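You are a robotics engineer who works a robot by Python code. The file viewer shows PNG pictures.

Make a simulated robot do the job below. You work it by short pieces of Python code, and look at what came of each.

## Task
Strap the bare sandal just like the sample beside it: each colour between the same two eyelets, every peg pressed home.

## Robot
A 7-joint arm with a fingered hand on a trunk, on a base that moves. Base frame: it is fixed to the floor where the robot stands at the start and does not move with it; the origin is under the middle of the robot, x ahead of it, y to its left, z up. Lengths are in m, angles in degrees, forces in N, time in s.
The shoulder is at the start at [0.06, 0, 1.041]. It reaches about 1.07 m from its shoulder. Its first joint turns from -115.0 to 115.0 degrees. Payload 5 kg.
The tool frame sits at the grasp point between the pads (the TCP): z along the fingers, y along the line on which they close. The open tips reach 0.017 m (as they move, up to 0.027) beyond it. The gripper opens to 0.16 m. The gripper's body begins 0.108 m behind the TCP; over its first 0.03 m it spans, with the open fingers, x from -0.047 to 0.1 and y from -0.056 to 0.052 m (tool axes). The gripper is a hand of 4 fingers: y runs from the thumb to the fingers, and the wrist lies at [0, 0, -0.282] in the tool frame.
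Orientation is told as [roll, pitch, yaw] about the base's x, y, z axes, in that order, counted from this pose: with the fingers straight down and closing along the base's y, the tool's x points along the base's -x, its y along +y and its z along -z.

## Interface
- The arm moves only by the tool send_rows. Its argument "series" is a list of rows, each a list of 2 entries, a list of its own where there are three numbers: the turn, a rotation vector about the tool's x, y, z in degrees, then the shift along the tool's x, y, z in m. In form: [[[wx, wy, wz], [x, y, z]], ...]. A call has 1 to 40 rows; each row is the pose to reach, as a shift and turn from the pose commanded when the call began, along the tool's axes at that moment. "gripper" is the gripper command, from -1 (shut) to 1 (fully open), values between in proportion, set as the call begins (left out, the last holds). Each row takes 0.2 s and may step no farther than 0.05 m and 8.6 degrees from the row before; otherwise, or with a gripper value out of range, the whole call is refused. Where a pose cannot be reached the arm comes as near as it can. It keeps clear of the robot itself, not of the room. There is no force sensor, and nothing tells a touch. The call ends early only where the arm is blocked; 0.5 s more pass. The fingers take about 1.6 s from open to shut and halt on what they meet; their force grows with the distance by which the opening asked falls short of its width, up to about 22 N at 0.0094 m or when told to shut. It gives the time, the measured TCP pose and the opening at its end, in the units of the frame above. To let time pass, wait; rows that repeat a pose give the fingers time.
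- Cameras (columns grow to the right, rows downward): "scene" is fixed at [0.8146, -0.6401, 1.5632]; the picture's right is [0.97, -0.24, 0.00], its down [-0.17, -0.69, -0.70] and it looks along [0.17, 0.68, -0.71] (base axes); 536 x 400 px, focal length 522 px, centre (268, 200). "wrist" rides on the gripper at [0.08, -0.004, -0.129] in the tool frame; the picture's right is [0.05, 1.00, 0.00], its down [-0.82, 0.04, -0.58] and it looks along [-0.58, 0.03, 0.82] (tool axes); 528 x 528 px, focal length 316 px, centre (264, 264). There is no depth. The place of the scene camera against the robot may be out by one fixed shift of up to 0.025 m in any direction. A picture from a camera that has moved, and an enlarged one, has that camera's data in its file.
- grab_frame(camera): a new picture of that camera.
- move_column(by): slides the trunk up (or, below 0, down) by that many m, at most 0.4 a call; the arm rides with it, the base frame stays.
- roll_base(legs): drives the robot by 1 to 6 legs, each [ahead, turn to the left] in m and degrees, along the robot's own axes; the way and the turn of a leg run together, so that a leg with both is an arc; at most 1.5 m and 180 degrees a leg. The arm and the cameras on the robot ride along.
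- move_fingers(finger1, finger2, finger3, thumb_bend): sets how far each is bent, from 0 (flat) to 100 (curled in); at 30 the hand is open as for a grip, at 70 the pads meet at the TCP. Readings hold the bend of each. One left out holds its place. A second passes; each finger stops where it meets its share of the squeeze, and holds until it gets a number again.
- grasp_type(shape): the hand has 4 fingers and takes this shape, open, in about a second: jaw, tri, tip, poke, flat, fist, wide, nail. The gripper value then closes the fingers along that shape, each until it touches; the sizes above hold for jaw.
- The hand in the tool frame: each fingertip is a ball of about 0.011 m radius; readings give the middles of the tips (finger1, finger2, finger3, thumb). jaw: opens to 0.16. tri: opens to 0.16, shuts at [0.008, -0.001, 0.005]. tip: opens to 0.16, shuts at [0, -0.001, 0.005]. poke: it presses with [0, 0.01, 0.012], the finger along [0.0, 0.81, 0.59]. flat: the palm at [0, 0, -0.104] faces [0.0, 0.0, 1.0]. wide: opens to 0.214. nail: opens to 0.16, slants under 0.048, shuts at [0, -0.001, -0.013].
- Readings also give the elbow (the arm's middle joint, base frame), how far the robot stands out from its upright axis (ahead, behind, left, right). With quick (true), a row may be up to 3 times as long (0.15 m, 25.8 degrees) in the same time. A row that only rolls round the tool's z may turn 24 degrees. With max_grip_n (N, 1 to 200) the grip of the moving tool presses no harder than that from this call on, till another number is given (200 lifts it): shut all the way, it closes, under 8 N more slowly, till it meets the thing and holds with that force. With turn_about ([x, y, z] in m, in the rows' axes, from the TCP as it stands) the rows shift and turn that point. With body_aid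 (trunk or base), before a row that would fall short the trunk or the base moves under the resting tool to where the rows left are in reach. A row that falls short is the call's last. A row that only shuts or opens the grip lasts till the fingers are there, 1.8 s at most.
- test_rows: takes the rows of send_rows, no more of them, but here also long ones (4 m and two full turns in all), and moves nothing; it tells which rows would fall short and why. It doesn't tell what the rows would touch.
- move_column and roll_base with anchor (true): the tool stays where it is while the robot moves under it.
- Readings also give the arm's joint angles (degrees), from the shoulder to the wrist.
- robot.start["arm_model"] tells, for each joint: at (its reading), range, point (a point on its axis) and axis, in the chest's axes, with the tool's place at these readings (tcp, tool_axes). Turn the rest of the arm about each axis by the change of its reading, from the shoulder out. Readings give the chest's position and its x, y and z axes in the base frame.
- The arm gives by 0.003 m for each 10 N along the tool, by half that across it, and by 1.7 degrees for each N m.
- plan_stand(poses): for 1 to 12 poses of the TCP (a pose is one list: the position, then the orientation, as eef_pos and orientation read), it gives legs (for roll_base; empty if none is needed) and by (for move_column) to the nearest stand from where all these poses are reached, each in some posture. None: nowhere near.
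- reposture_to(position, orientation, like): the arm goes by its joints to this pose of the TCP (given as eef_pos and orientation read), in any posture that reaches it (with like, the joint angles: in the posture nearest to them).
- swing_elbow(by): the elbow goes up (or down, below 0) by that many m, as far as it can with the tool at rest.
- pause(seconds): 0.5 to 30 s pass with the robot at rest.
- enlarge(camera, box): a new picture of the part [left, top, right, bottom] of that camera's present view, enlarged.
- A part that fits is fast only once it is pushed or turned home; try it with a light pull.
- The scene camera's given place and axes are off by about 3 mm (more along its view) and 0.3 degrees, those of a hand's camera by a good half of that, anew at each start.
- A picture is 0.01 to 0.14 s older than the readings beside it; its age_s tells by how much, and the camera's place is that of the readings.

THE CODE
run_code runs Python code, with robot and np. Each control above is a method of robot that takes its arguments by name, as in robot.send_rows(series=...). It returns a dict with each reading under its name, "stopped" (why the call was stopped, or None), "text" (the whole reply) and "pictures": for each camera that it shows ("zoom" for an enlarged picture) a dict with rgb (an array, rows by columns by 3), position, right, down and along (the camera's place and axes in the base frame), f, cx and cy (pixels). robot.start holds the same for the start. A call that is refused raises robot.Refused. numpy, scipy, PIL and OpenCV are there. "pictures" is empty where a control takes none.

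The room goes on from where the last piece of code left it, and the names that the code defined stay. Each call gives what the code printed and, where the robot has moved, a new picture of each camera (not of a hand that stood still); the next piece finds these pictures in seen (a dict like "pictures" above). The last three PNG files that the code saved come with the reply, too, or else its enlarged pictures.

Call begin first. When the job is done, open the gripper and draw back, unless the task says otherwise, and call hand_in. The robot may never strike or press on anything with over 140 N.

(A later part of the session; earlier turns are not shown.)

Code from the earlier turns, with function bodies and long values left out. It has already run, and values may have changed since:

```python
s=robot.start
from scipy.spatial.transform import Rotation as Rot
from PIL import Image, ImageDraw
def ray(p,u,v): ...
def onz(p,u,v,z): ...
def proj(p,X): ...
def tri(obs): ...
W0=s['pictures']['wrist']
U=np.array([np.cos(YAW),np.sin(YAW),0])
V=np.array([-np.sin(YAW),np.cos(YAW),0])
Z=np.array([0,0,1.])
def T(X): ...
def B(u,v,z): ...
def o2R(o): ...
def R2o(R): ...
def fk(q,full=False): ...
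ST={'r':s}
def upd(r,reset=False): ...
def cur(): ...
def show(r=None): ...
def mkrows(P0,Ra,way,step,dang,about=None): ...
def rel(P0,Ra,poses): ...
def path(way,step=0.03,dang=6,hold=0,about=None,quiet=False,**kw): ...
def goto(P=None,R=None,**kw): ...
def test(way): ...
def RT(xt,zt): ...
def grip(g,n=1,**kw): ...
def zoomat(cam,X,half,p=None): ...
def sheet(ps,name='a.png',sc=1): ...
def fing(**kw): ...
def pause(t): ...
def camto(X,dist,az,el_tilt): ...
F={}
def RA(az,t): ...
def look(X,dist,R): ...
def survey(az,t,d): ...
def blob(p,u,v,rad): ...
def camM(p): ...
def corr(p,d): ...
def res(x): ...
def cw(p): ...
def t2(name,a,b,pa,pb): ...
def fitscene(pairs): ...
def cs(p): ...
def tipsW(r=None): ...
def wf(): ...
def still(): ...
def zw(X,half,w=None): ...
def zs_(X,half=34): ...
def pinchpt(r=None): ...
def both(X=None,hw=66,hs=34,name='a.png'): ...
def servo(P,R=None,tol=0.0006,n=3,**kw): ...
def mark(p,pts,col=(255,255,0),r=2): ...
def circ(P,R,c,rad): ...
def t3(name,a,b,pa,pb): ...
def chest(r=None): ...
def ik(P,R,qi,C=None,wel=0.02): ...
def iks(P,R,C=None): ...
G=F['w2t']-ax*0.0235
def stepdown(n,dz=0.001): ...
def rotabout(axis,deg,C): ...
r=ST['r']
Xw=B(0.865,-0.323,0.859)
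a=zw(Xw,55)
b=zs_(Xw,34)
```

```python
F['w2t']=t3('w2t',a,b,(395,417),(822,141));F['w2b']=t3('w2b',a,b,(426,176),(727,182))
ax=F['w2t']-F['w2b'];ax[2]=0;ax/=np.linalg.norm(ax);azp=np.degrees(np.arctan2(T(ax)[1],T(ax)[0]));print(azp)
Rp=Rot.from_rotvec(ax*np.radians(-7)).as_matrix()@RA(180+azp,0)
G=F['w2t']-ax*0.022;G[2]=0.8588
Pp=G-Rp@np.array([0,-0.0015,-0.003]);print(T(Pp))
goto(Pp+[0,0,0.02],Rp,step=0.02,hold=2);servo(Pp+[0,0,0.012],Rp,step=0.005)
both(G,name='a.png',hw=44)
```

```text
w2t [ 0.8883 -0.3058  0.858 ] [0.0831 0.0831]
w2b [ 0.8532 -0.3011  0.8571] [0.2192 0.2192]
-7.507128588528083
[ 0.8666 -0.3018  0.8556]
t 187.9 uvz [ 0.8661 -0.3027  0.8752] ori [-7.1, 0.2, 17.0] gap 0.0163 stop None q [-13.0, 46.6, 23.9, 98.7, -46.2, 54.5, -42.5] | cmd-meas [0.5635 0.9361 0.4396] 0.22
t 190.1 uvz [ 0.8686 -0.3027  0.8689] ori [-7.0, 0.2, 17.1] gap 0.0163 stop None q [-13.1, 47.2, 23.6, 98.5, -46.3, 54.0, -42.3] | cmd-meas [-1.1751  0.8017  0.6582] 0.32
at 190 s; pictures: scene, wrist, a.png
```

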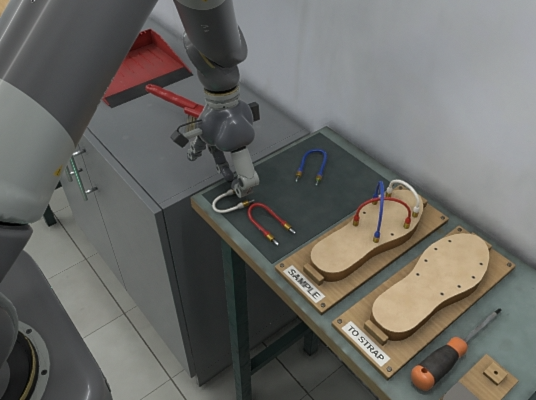

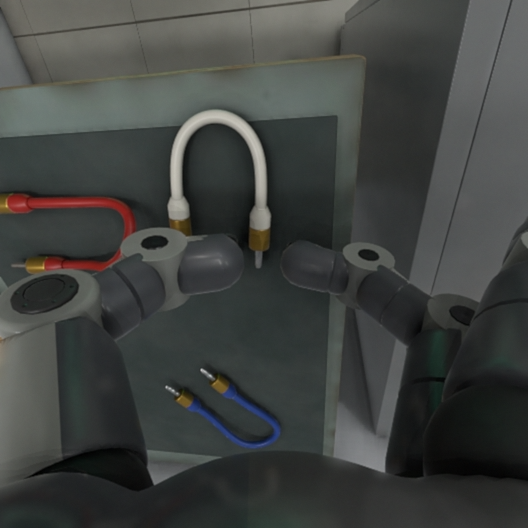

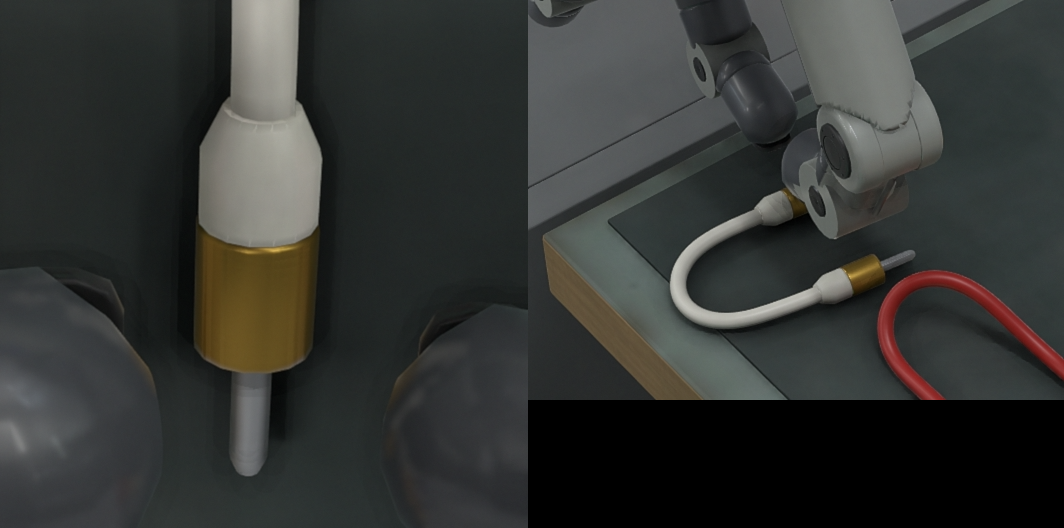

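```python
goto(ST['P']-Z*0.009-V*0.0012-U*0.001,step=0.003,hold=2)
stepdown(6)
both(G,name='a.png',hw=44)
```

```text
t 191.4 uvz [ 0.8658 -0.3044  0.86  ] ori [-7.0, 0.2, 17.1] gap 0.0163 stop None q [-13.3, 47.9, 23.3, 98.8, -46.5, 52.9, -41.5] | cmd-meas [0.5825 1.3121 0.5582] 0.32
[ 0.8664 -0.3031  0.8596] [ 0.8671 -0.3043  0.8591] -0.5 [-7.0, 0.2, 17.1] [[-0.2, 17.8, -12.0], [0.3, -21.7, -14.0]]
[ 0.8664 -0.3031  0.8586] [ 0.8674 -0.3044  0.8571] -1.5 [-7.0, 0.2, 17.1] [[-0.2, 17.8, -12.0], [0.3, -21.7, -14.0]]
[ 0.8664 -0.3031  0.8576] [ 0.8675 -0.3044  0.8573] -0.3 [-7.0, 0.2, 17.1] [[-0.2, 17.8, -12.0], [0.3, -21.7, -14.0]]
[ 0.8664 -0.3031  0.8566] [ 0.8671 -0.3031  0.8567] 0.1 [-7.0, 0.2, 17.1] [[-0.2, 17.8, -12.0], [0.3, -21.7, -14.0]]
[ 0.8664 -0.3031  0.8556] [ 0.867  -0.3033  0.8557] 0.1 [-7.0, 0.2, 17.1] [[-0.2, 17.8, -12.0], [0.3, -21.7, -14.0]]
[ 0.8664 -0.3031  0.8546] [ 0.8677 -0.3041  0.8526] -2.0 [-7.0, 0.2, 17.1] [[-0.2, 17.8, -12.0], [0.3, -21.7, -14.0]]
at 196 s; pictures: scene, wrist, a.png
```

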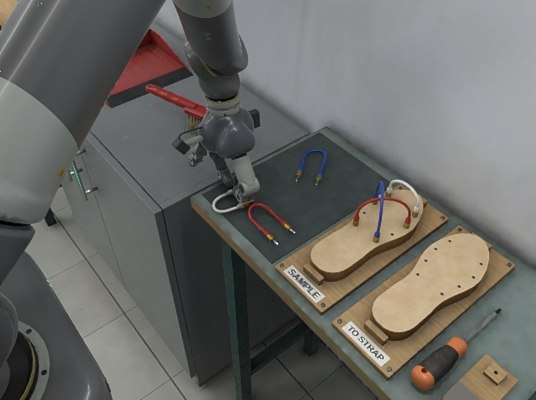

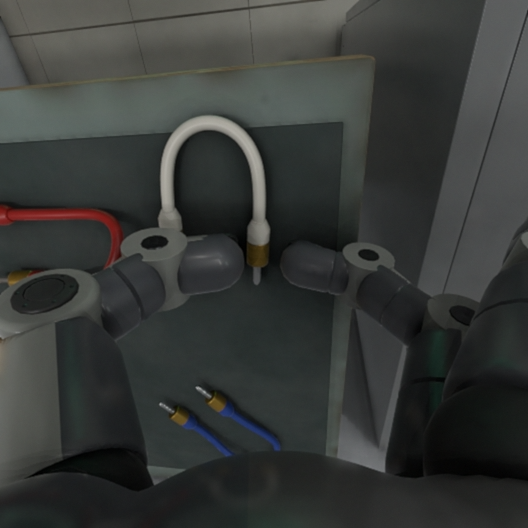

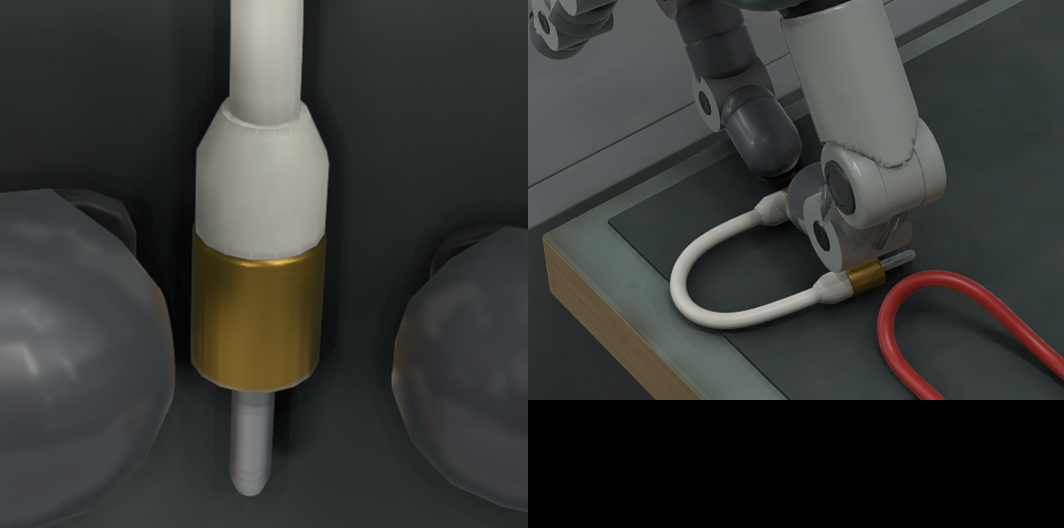

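```python
goto(ST['P']-V*0.001,hold=1)
stepdown(3)
both(G,name='a.png',hw=44)
```

```text
t 196.1 uvz [ 0.8682 -0.3039  0.8539] ori [-7.0, 0.2, 17.1] gap 0.0163 stop None q [-13.4, 48.6, 23.0, 98.5, -46.7, 52.3, -41.3] | cmd-meas [-1.727  -0.1739  0.6582] 0.32
[ 0.8664 -0.3041  0.8536] [ 0.8665 -0.3036  0.8531] -0.5 [-6.9, 0.2, 17.1] [[-0.2, 17.8, -12.0], [0.3, -21.7, -14.0]]
[ 0.8664 -0.3041  0.8526] [ 0.8664 -0.3039  0.8532] 0.6 [-6.9, 0.2, 17.1] [[-0.2, 17.8, -12.0], [0.3, -21.7, -14.0]]
[ 0.8664 -0.3041  0.8516] [ 0.8664 -0.3039  0.8529] 1.3 [-6.8, 0.0, 17.0] [[-0.2, 17.8, -12.0], [0.3, -21.7, -14.0]]
at 198 s; pictures: scene, wrist, a.png
```

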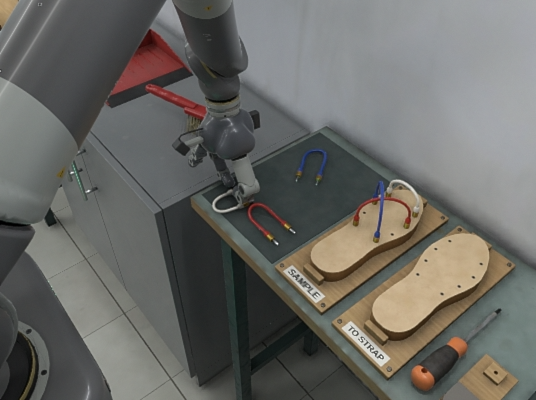

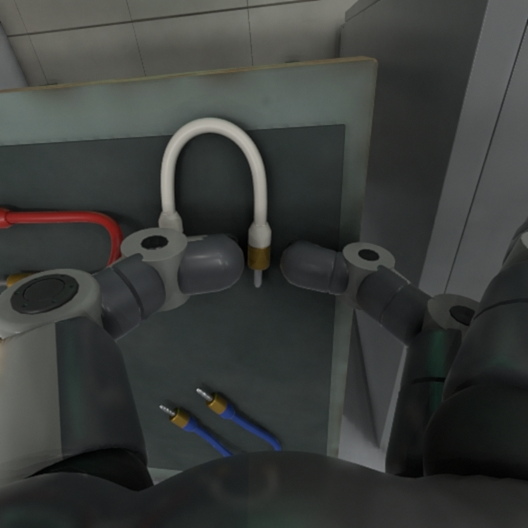

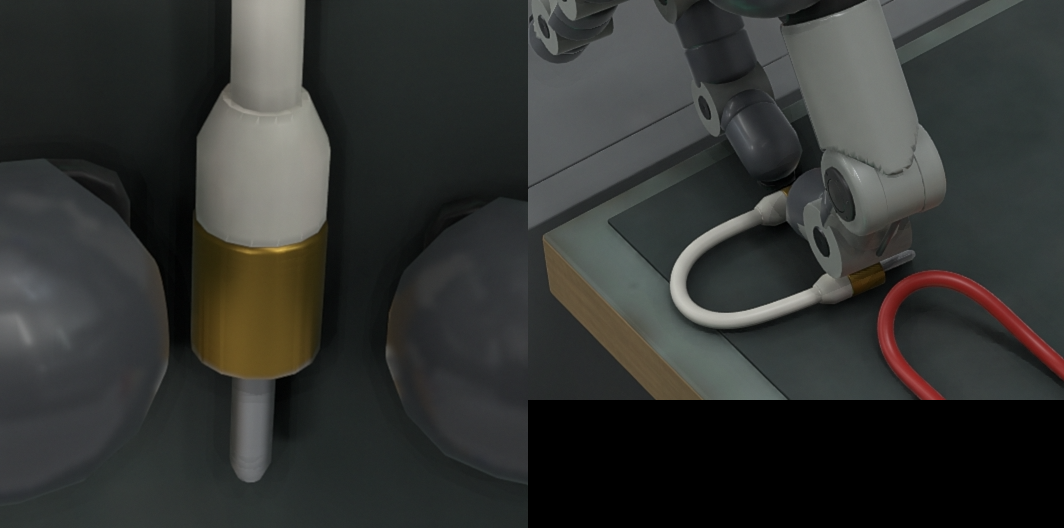

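```python
goto(ST['P']+Z*0.0007,hold=1)
grip(-1,n=8,max_grip_n=5)
both(G,name='a.png',hw=44)
goto(ST['P']+Z*0.016,step=0.004,hold=2);r=ST['r'];print(r['bend'],r['fingertips'])
both(name='b.png',hw=66)
```

```text
t 198.8 uvz [ 0.867  -0.3051  0.8536] ori [-6.9, 0.1, 17.1] gap 0.0165 stop None q [-13.3, 48.6, 23.0, 98.7, -46.6, 51.9, -41.1] | cmd-meas [-0.6085  1.0747 -1.3418] 0.32
grip -1 gap 0.003 bend [15.0, 74.0, 13.0, 86.0] tips [[0.0297, 0.1073, -0.0008], [-0.0004, 0.0111, -0.012], [-0.0303, 0.1098, -0.0033], [-0.0008, -0.0154, -0.0142]] None
t 202.5 uvz [ 0.8666 -0.3041  0.867 ] ori [-6.9, 0.1, 17.1] gap 0.0027 stop None q [-13.1, 47.0, 23.5, 98.9, -46.2, 53.6, -42.2] | cmd-meas [-0.2123  0.015   1.2582] 0.32
[15.0, 74.0, 13.0, 86.0] [[0.0297, 0.1073, -0.0008], [-0.0004, 0.0111, -0.012], [-0.0303, 0.1098, -0.0033], [-0.0008, -0.0154, -0.0142]]
at 203 s; pictures: scene, wrist, a.png, b.png
```

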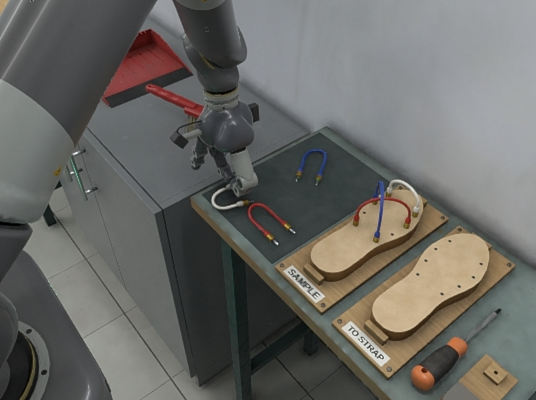

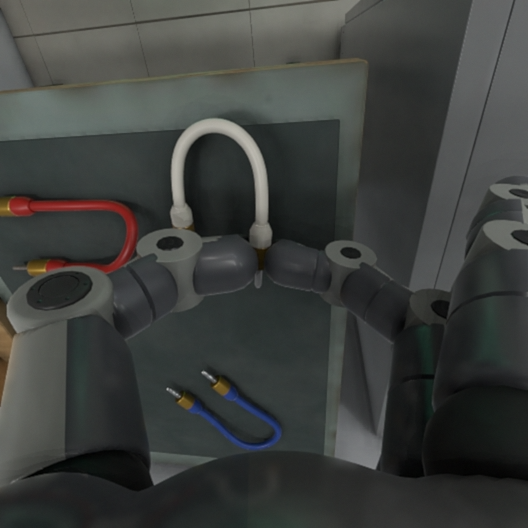

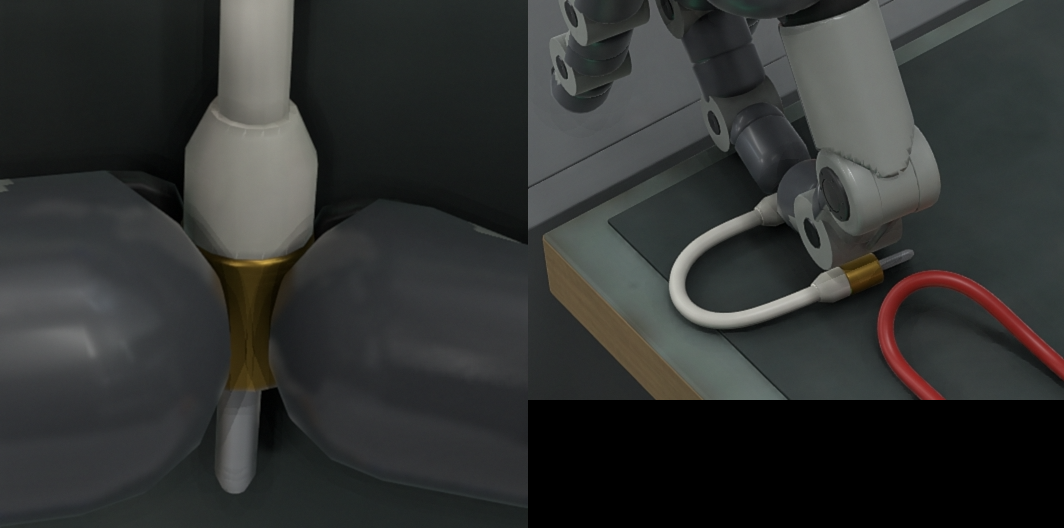

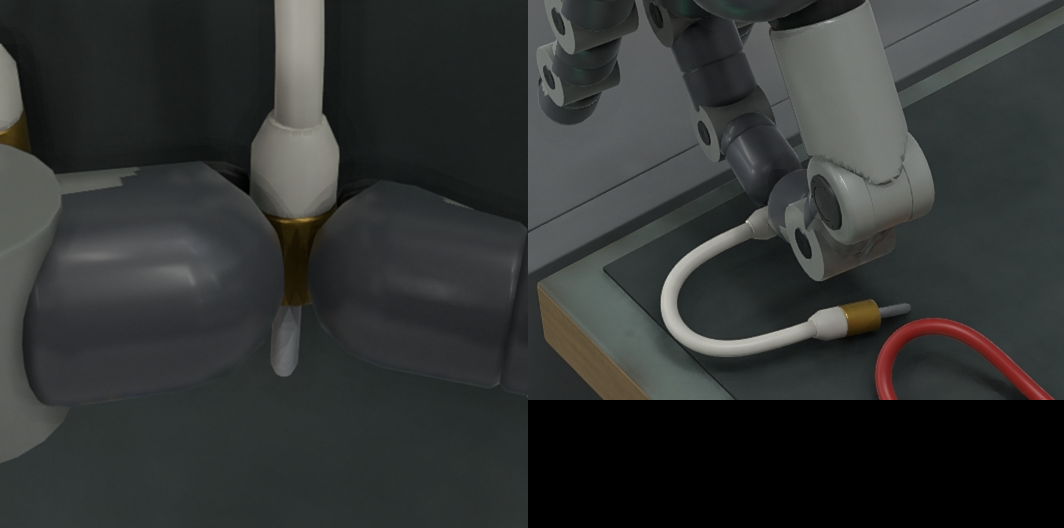

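```python
goto(ST['P']+Z*0.02,step=0.005,hold=1)
both(pinchpt()-V*0.02-Z*0.02,name='a.png',hw=110)
goto(ST['P']+Z*0.04+U*0.04,step=0.008,hold=4)
both(pinchpt()-V*0.02-Z*0.03,name='b.png',hw=130,hs=40)
```

```text
t 203.8 uvz [ 0.8673 -0.3031  0.8867] ori [-6.9, 0.1, 17.1] gap 0.0027 stop None q [-12.6, 45.1, 24.2, 99.0, -45.6, 55.7, -43.9] | cmd-meas [-0.8505 -0.9031  1.5582] 0.32
t 206.4 uvz [ 0.9075 -0.3053  0.9274] ori [-7.0, 0.1, 17.1] gap 0.0027 stop None q [-11.3, 44.7, 24.6, 91.6, -45.4, 63.9, -51.9] | cmd-meas [-1.07    1.2715  0.8582] 0.27
at 206 s; pictures: scene, wrist, a.png, b.png
```

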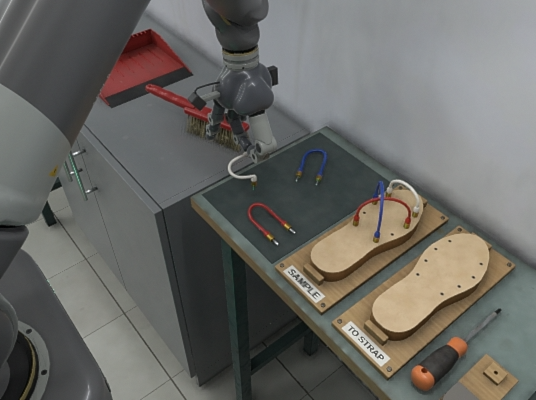

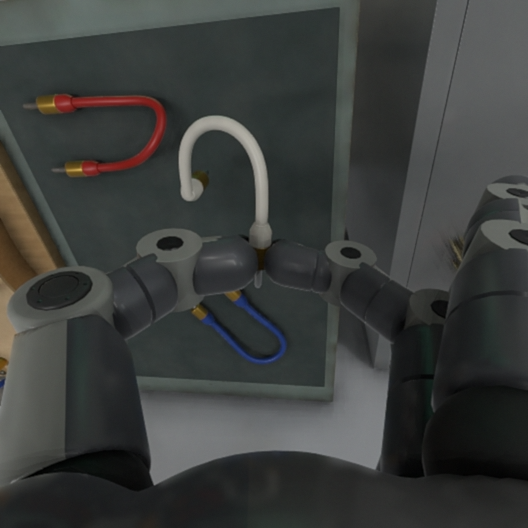

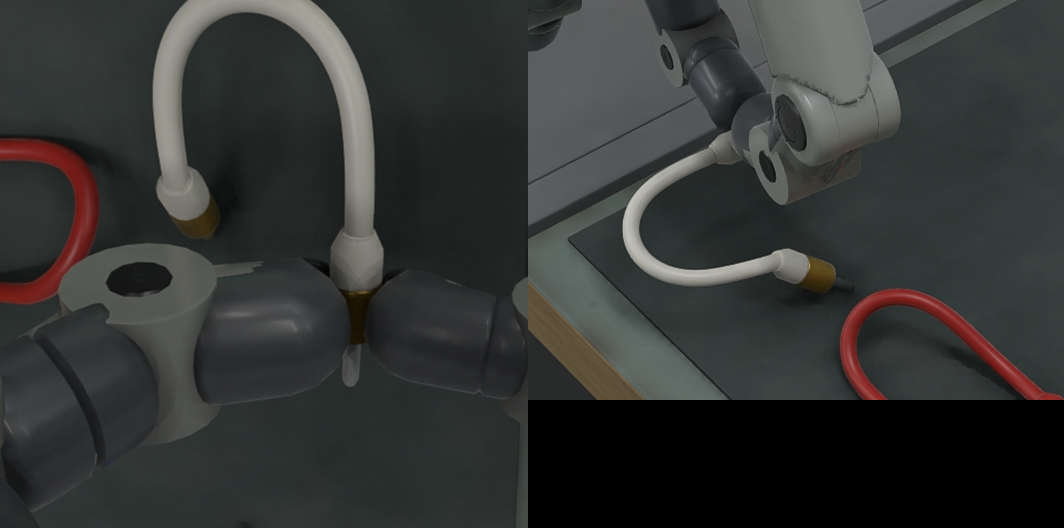

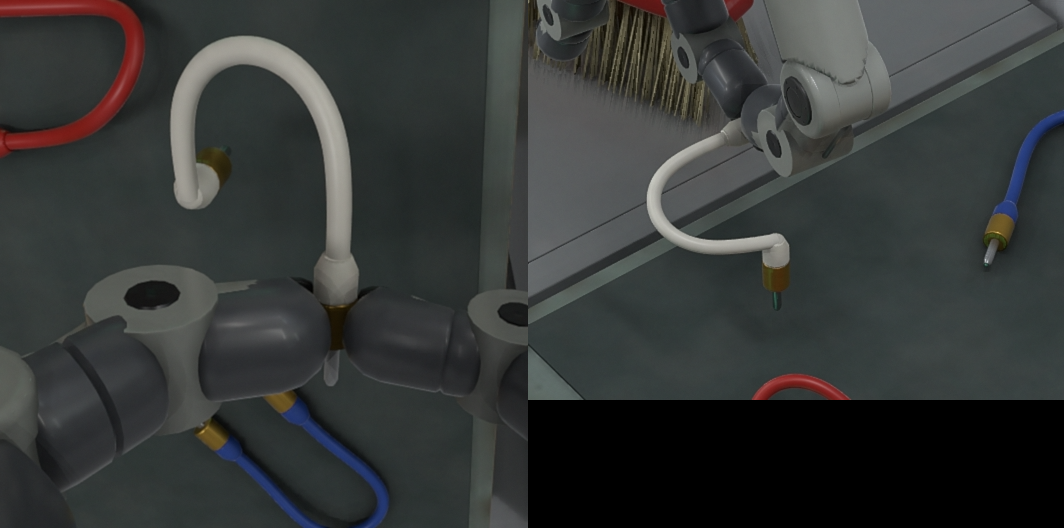

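```python
print(iks(B(1.06,-0.715,0.915),RA(10,72)));print(iks(B(1.06,-0.715,0.915),RA(0,72)))
path([(B(0.93,-0.38,1.0),RA(140,0)),(B(0.93,-0.40,1.0),RA(95,10))],step=0.015,dang=4,hold=5)
PM=[]
def pegviews(name='a.png',hw=44,hs=34):
    P,R=cur();X=P+R@np.array([-0.008,0,-0.004]);a=zw(X,hw);b=zs_(X,hs);sheet([a,b],name);PM.append((P,R,a,b));return a,b
pegviews('a.png')
goto(B(0.93,-0.42,1.0),RA(50,25),step=0.015,dang=4,hold=5)
pegviews('b.png')
```

```text
[array([  26.3,   55.1,    0. ,  113.4,  120.1,   74.2, -103.1]), array([ 26.3,  55.1,   0. , 113.5, -18.5, -74.2, 118.3])]
[array([  21. ,   54.2,    0. ,  117.3,  136.5,   75.6, -107.8]), array([ 21. ,  54.2,   0. , 117.3,  -1.1, -75.6, 114.6])]
t 211.7 uvz [ 0.9301 -0.401   0.999 ] ori [0.0, 10.2, -60.3] gap 0.0027 stop None q [2.8, 32.2, 18.3, 99.3, -14.4, 56.3, -8.0] | cmd-meas [-0.1434  1.0327  1.    ] 0.28
t 215.2 uvz [ 0.9318 -0.4231  0.9995] ori [0.1, 25.1, -105.2] gap 0.0027 stop None q [10.5, 24.0, 18.8, 117.1, 18.0, 27.6, 16.7] | cmd-meas [-1.8349  3.1231  0.5   ] 0.29
at 215 s; pictures: scene, wrist, a.png, b.png
```

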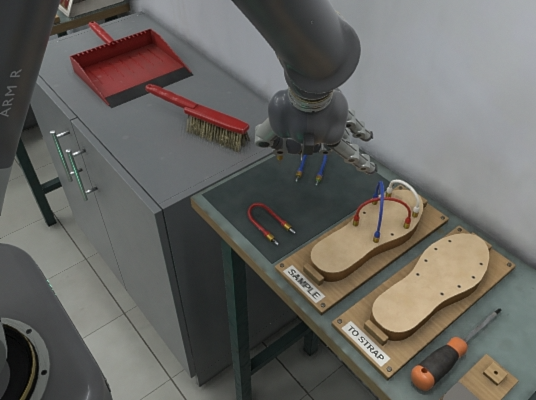

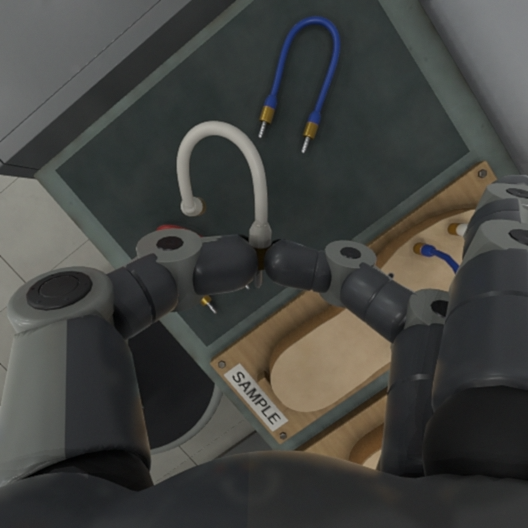

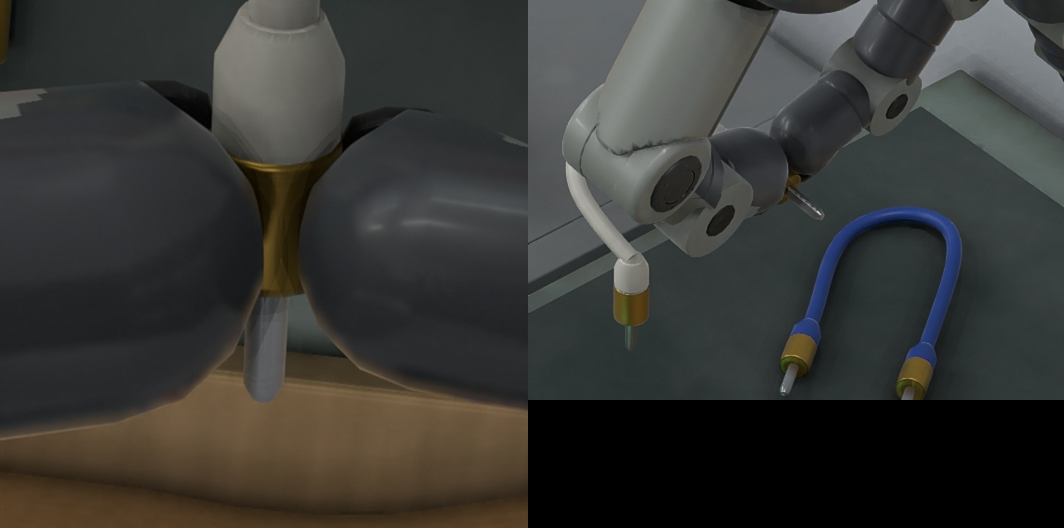

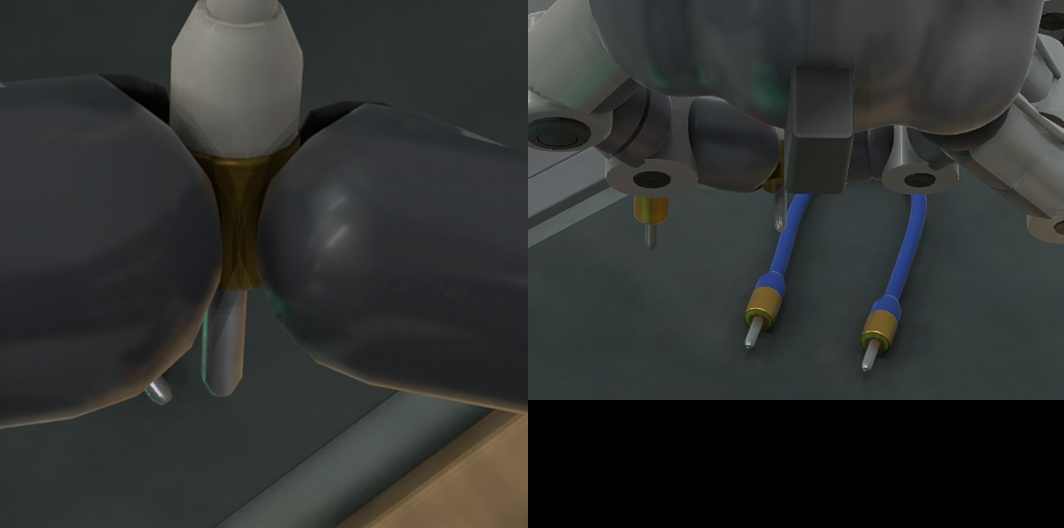

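```python
def totool(p,P,R):
    q=dict(p);q['position']=R.T@(p['position']-P)
    for k in('right','down','along'): q[k]=R.T@p[k]
    return q
def tt(i,pa=None,pb=None):
    P,R,a,b=PM[i];o=[]
    if pa: o.append((totool(a,P,R),*pa))
    if pb: o.append((totool(b,P,R),pb[0]-528,pb[1]))
    return o
print(tri(tt(0,(263,399),(822,217))));print(tri(tt(1,(221,393),(781,231))))
print(tri(tt(0,(266,292),(788,190))))
print(totool(PM[0][2],*PM[0][:2])['position'],totool(PM[1][2],*PM[1][:2])['position'])
path([(B(0.95,-0.45,1.03),RA(70,50)),(B(0.95,-0.45,1.03),RA(90,72))],step=0.015,dang=4,hold=5)
P,R=cur()
b=zs_(P+R@np.array([0,0,-0.1]),90);a=zw(P+R@np.array([-0.008,0,-0.004]),130);sheet([a,b])
```

```text
(array([-0.0191, -0.0001, -0.007 ]), array([0.0008, 0.0008]))
(array([-0.0187, -0.0036, -0.0073]), array([0.0004, 0.0004]))
(array([-0.0067, -0.0008, -0.0082]), array([0.0015, 0.0015]))
[ 0.0813 -0.0019 -0.1299] [ 0.0813 -0.0051 -0.1288]
t 219.5 uvz [ 0.95   -0.4502  1.0302] ori [0.2, 72.0, -65.5] gap 0.0027 stop None q [50.8, 64.0, 50.8, 94.1, 8.9, 70.9, -52.2] | cmd-meas [-0.0406  0.2119 -0.2   ] 0.2
at 220 s; pictures: scene, wrist, a.png
```

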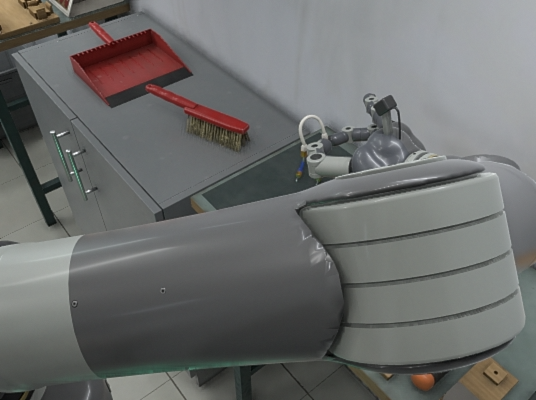

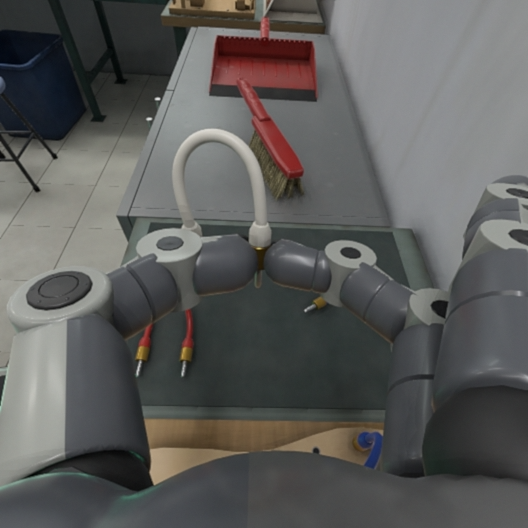

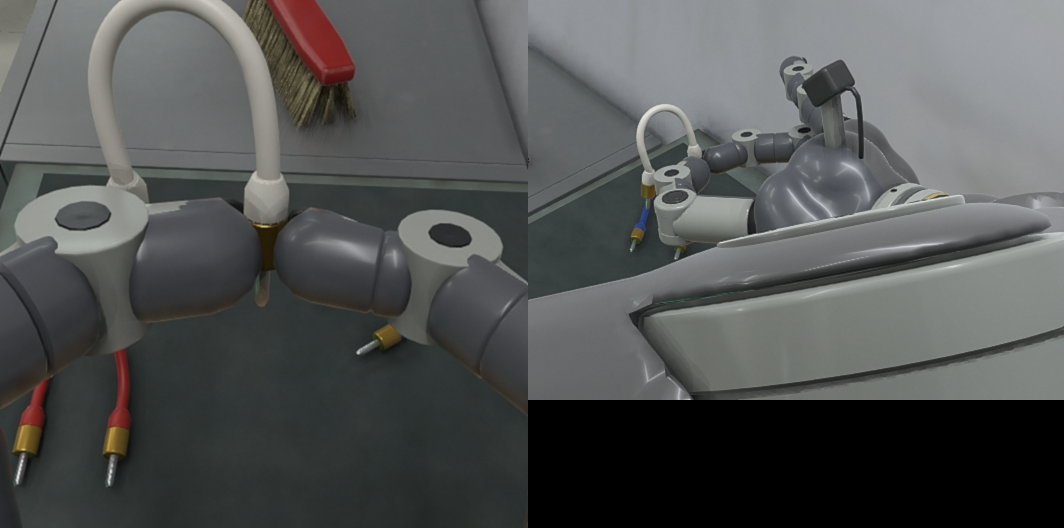

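```python
print('elbow',T(ST['r']['elbow']))
_show=show
def show(r=None):
    _show(r);print('    elbow',T((r or ST['r'])['elbow']))
def toolpose(w):
    """tool pose from a (raw) wrist picture's camera data"""
    R=camM(w)@MC.T;return w['position']-R@PC,R
W0R=o2R(s['orientation']);MC=W0R.T@camM(W0);PC=W0R.T@(W0['position']-np.array(s['eef_pos']));print(MC,PC)
path([(B(0.95,-0.45,1.03),RA(70,50)),(B(0.93,-0.42,1.0),RA(60,20)),(B(0.93,-0.40,1.0),RA(95,0))],step=0.015,dang=4,hold=3)
P,R=cur();b1=zs_(P+R@np.array([-0.03,0,-0.1]),50);PB1=(P,R)
goto(B(0.93,-0.36,1.0),RA(142,0),step=0.015,dang=4,hold=3)
P,R=cur();b2=zs_(P+R@np.array([-0.03,0,-0.1]),50);PB2=(P,R)
Image.fromarray(np.concatenate([b1['rgb'],b2['rgb']],1)).save('a.png')
```

```text
elbow [ 0.6357 -0.8178  1.334 ]
[[ 0.0524 -0.8158 -0.576 ]
 [ 0.9986  0.0408  0.0329]
 [-0.0033 -0.5768  0.8168]] [ 0.0798 -0.0024 -0.1295]
t 225.6 uvz [ 0.9283 -0.4007  0.9992] ori [0.0, 0.1, -60.6] gap 0.0027 stop None q [-5.5, 32.3, 14.2, 97.4, -25.7, 60.2, 2.5] | cmd-meas [1.7019 0.7412 0.8   ] 0.14
    elbow [ 0.6225 -0.5277  1.4964]
t 228.7 uvz [ 0.9313 -0.3609  0.9995] ori [-0.1, -0.1, -13.4] gap 0.0027 stop None q [-2.7, 35.3, 23.6, 94.7, -33.7, 62.7, -36.6] | cmd-meas [-1.2917  0.8949  0.5   ] 0.17
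    elbow [ 0.6368 -0.5334  1.4874]
at 229 s; pictures: scene, wrist, a.png
```

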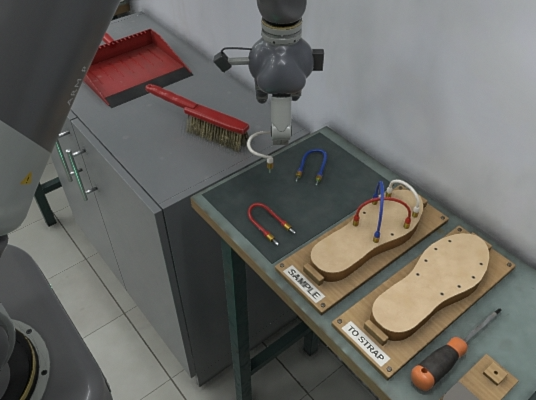

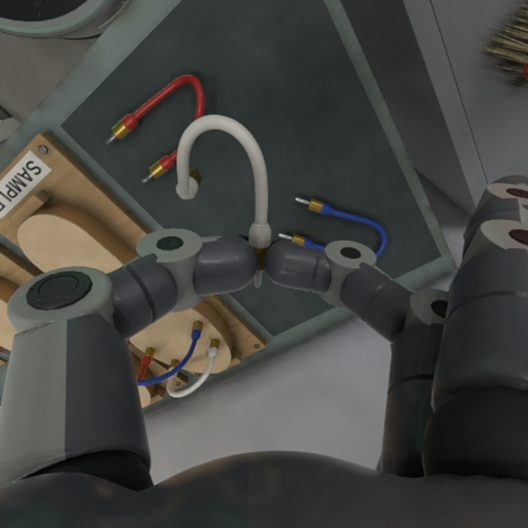

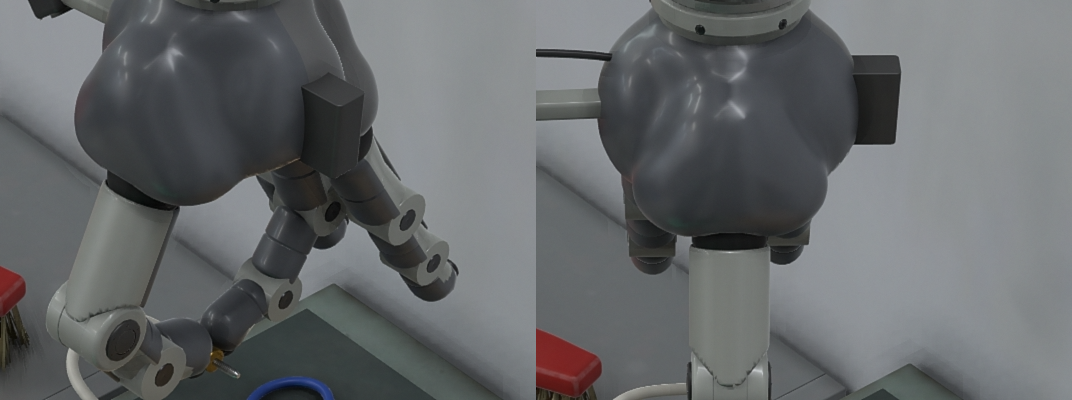

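```python
PC=np.array([0.08,-0.004,-0.129])
for pa,pb in [((333,108),(898,73)),((333,178),(895,144)),((363,92),(900,56))]:
    print(tri([(totool(b1,*PB1),*pa),(totool(b2,*PB2),pb[0]-536,pb[1])]))
Rp=Rot.from_rotvec(U*np.radians(-7)).as_matrix()@RA(180,0)
goto(B(0.935,-0.303,0.93),Rp,step=0.015,dang=4,hold=4)
goto(B(0.93,-0.303,0.90),Rp,step=0.005,hold=2)
both(pinchpt()-V*0.02-Z*0.02,name='a.png',hw=110)
goto(B(0.905,-0.303,0.875),Rp,step=0.004,hold=2)
both(pinchpt()-V*0.02-Z*0.01,name='b.png',hw=110)
```

```text
(array([-0.0629, -0.0069, -0.1596]), array([0.0001, 0.0001]))
(array([-0.064 , -0.0048, -0.1288]), array([0.001, 0.001]))
(array([-0.0646,  0.0065, -0.16  ]), array([0.0009, 0.0009]))
t 231.6 uvz [ 0.9349 -0.3031  0.9278] ori [-6.9, -0.1, 24.4] gap 0.0027 stop None q [-10.9, 47.0, 24.9, 87.2, -47.2, 65.5, -60.5] | cmd-meas [0.1096 0.0818 2.2   ] 0.17
    elbow [ 0.6878 -0.4867  1.4281]
t 233.5 uvz [ 0.9298 -0.3044  0.8994] ori [-6.9, -0.1, 24.4] gap 0.0027 stop None q [-11.5, 49.1, 24.1, 88.1, -47.5, 62.0, -58.0] | cmd-meas [0.209  1.3844 0.6   ] 0.17
    elbow [ 0.6937 -0.4813  1.415 ]
t 235.8 uvz [ 0.9056 -0.3042  0.8731] ori [-6.9, -0.2, 24.4] gap 0.0027 stop None q [-11.4, 49.5, 24.9, 92.9, -49.0, 57.3, -52.2] | cmd-meas [-0.5754  1.2283  1.9   ] 0.24
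    elbow [ 0.6949 -0.4779  1.4124]
at 236 s; pictures: scene, wrist, a.png, b.png
```

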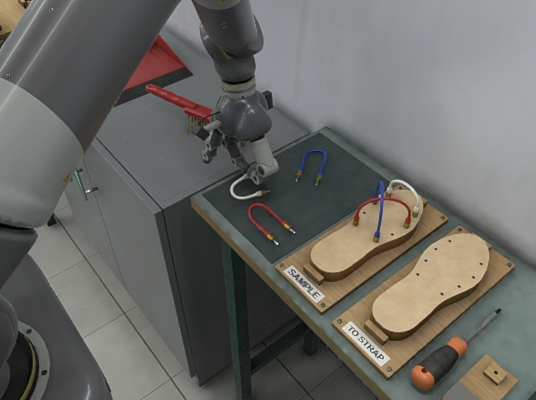

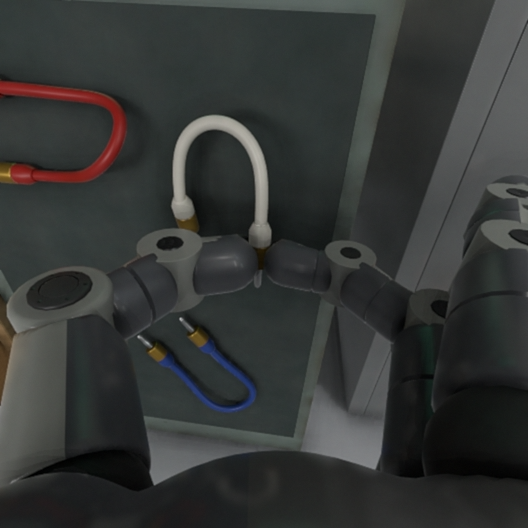

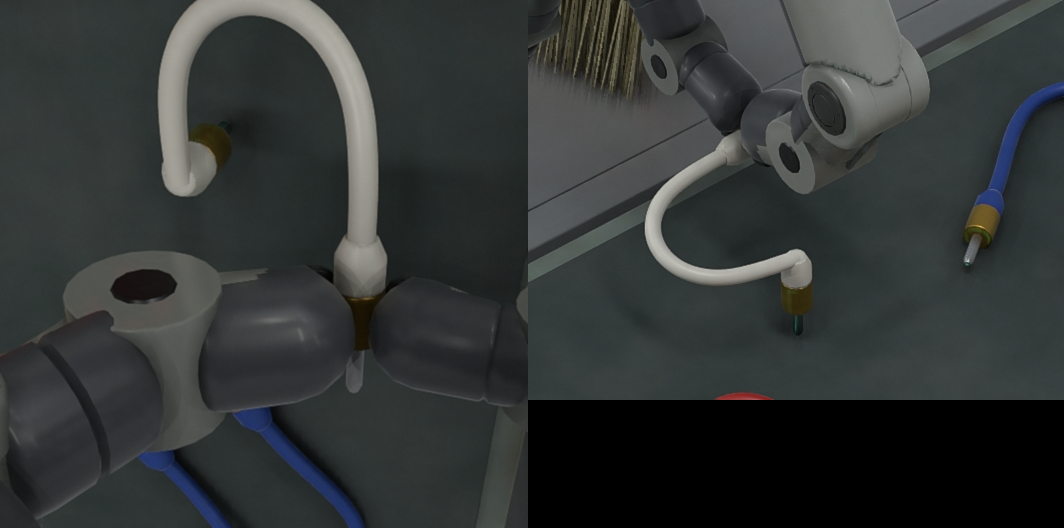

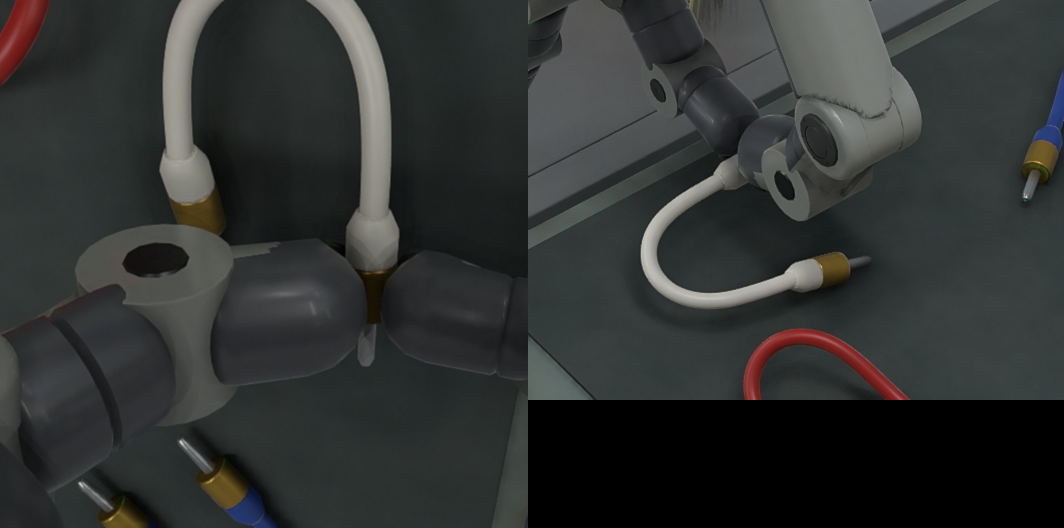

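```python
goto(B(0.900,-0.303,0.8545),Rp,step=0.004,hold=2)
grip(-0.78,n=6)
goto(ST['P']+Z*0.04,step=0.008,hold=2)
Xw=B(0.885,-0.323,0.857)
a=zw(Xw,88);b=zs_(Xw,34);sheet([a,b])
```

```text
t 237.6 uvz [ 0.9001 -0.304   0.8537] ori [-6.9, -0.1, 24.4] gap 0.0027 stop None q [-12.0, 51.1, 24.1, 93.5, -49.4, 54.8, -50.2] | cmd-meas [-0.0638  1.0243  0.8   ] 0.17
    elbow [ 0.6971 -0.4775  1.4029]
grip -0.78 gap 0.0175 bend [2.0, 71.0, 2.0, 56.0] tips [[0.0301, 0.1239, -0.0142], [0.0004, 0.0186, -0.012], [-0.0299, 0.1237, -0.0153], [0.0003, -0.0219, -0.0134]] None
t 241.4 uvz [ 0.9009 -0.3044  0.8947] ori [-6.9, -0.1, 24.4] gap 0.0175 stop None q [-11.0, 47.2, 25.4, 93.9, -48.2, 58.7, -53.3] | cmd-meas [-0.8827  1.3975 -0.2   ] 0.17
    elbow [ 0.687  -0.4866  1.4279]
at 241 s; pictures: scene, wrist, a.png
```

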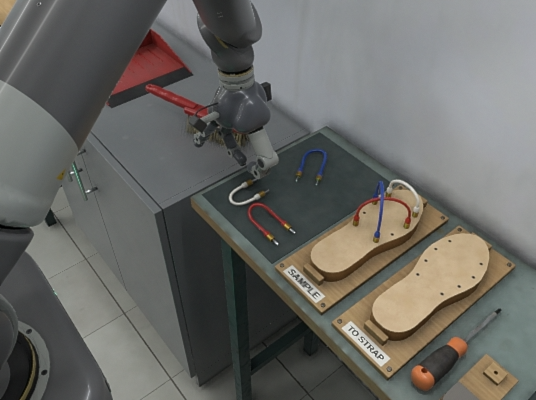

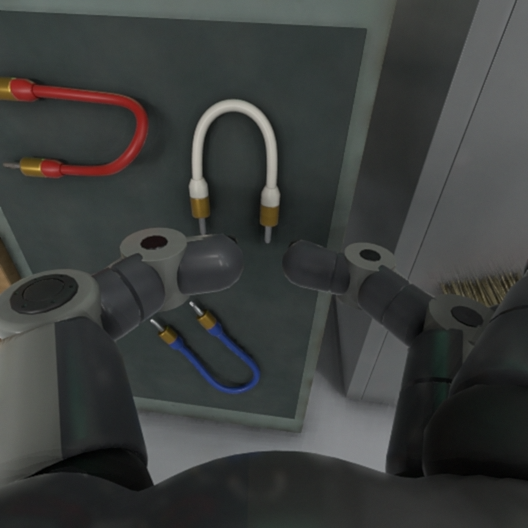

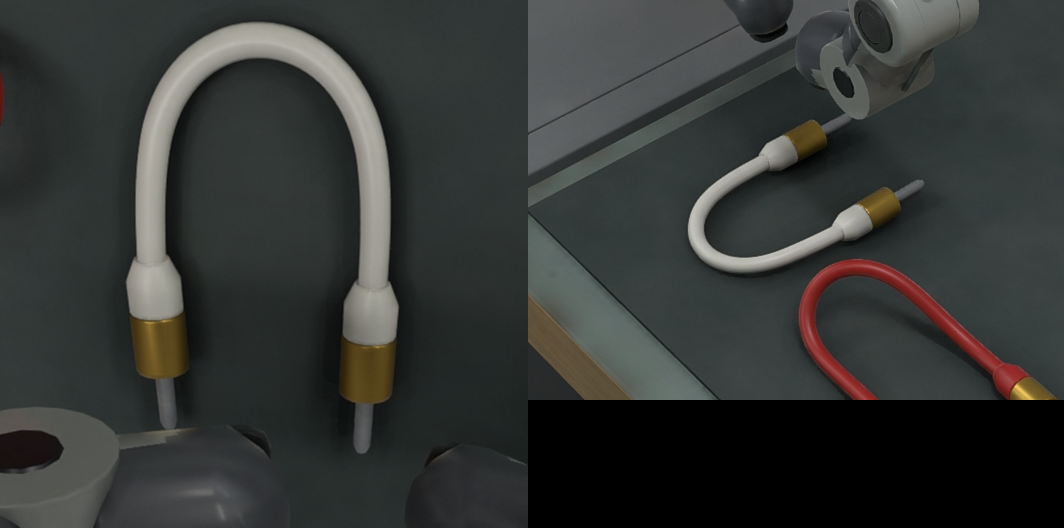

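```python
F['w2b']=t3('w2b',a,b,(373,285),(765,159));ZP=0.8572
F['w2t']=onz(a,361,452,ZP);F['w2b']=onz(a,373,285,ZP);print(T(F['w2t']),T(F['w2b']))
ax=F['w2t']-F['w2b'];ax[2]=0;ax/=np.linalg.norm(ax);azp=np.degrees(np.arctan2(T(ax)[1],T(ax)[0]));print(azp)
Rp=Rot.from_rotvec(ax*np.radians(-5)).as_matrix()@RA(180+azp,-12)
G=F['w2b']-ax*0.011
Pp=G-Rp@np.array([0,-0.0005,-0.004]);print(T(Pp))
grip(-0.85,n=3)
goto(Pp+[0,0,0.03],Rp,step=0.02,hold=2);goto(Pp+[0,0,0.010],Rp,step=0.005,hold=2)
both(G,name='a.png',hw=66)
```

```text
w2b [ 0.8865 -0.3024  0.859 ] [0.113 0.113]
[ 0.9229 -0.3028  0.8572] [ 0.8871 -0.3025  0.8572]
-0.34955650653435444
[ 0.8769 -0.3023  0.8533]
grip -0.85 gap 0.0131 bend [3.0, 72.0, 2.0, 58.0] tips [[0.0301, 0.1215, -0.0128], [0.0001, 0.017, -0.0124], [-0.0305, 0.1255, -0.0147], [-0.0005, -0.0196, -0.0142]] None
t 243.9 uvz [ 0.8774 -0.3046  0.8831] ori [-4.9, -11.9, 25.3] gap 0.013 stop None q [-16.9, 40.1, 19.5, 109.1, -55.0, 38.0, -30.2] | cmd-meas [-0.49    2.2582  0.1587] 0.25
    elbow [ 0.6479 -0.4679  1.4628]
t 245.2 uvz [ 0.8784 -0.3027  0.8623] ori [-4.9, -11.9, 25.3] gap 0.013 stop None q [-18.3, 42.5, 17.8, 108.7, -56.3, 35.8, -27.5] | cmd-meas [-1.5428  0.4302  0.9587] 0.25
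    elbow [ 0.6573 -0.4574  1.4485]
at 245 s; pictures: scene, wrist, a.png
```

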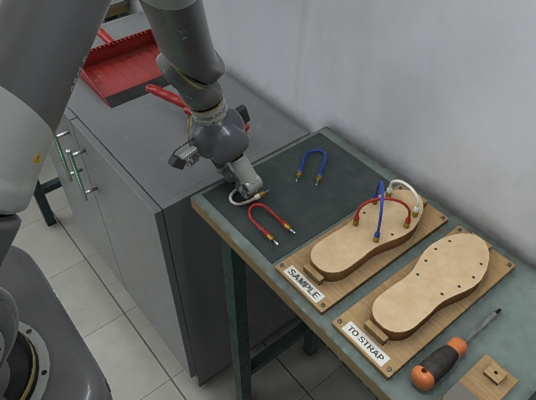

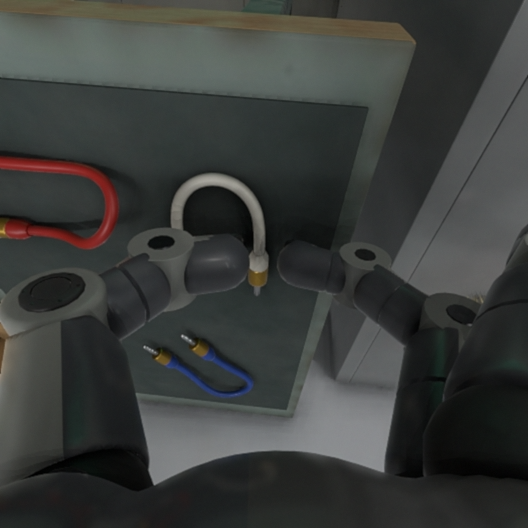

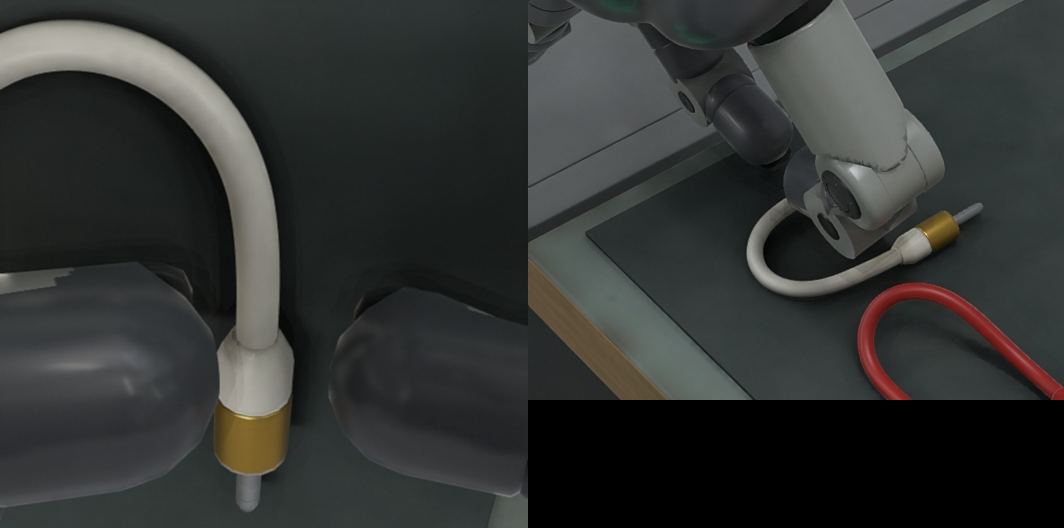

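```python
goto(ST['P']-Z*0.006-V*0.0025,step=0.003,hold=2)
stepdown(5)
both(G,name='a.png',hw=44)
```

```text
t 246.3 uvz [ 0.8775 -0.3067  0.8558] ori [-5.0, -11.7, 25.3] gap 0.013 stop None q [-18.5, 43.0, 17.3, 108.9, -56.7, 35.0, -26.8] | cmd-meas [-0.612   1.9018  1.4587] 0.3
    elbow [ 0.66   -0.4575  1.445 ]
[ 0.8769 -0.3048  0.8563] [ 0.877  -0.3068  0.8547] -1.6 [-5.0, -11.9, 25.4] [[0.1, 17.0, -12.4], [-0.5, -19.6, -14.2]]
[ 0.8769 -0.3048  0.8553] [ 0.8773 -0.3073  0.8536] -1.7 [-5.0, -11.9, 25.4] [[0.1, 17.0, -12.4], [-0.5, -19.6, -14.2]]
[ 0.8769 -0.3048  0.8543] [ 0.8773 -0.3056  0.8539] -0.4 [-5.0, -11.9, 25.4] [[0.1, 17.0, -12.4], [-0.5, -19.6, -14.2]]
[ 0.8769 -0.3048  0.8533] [ 0.877  -0.3049  0.8532] -0.1 [-5.0, -11.9, 25.4] [[0.1, 17.0, -12.4], [-0.5, -19.6, -14.2]]
[ 0.8769 -0.3048  0.8523] [ 0.877  -0.3045  0.8528] 0.5 [-4.9, -11.9, 25.4] [[-0.5, 16.6, -11.9], [-0.5, -19.6, -14.2]]
at 250 s; pictures: scene, wrist, a.png
```

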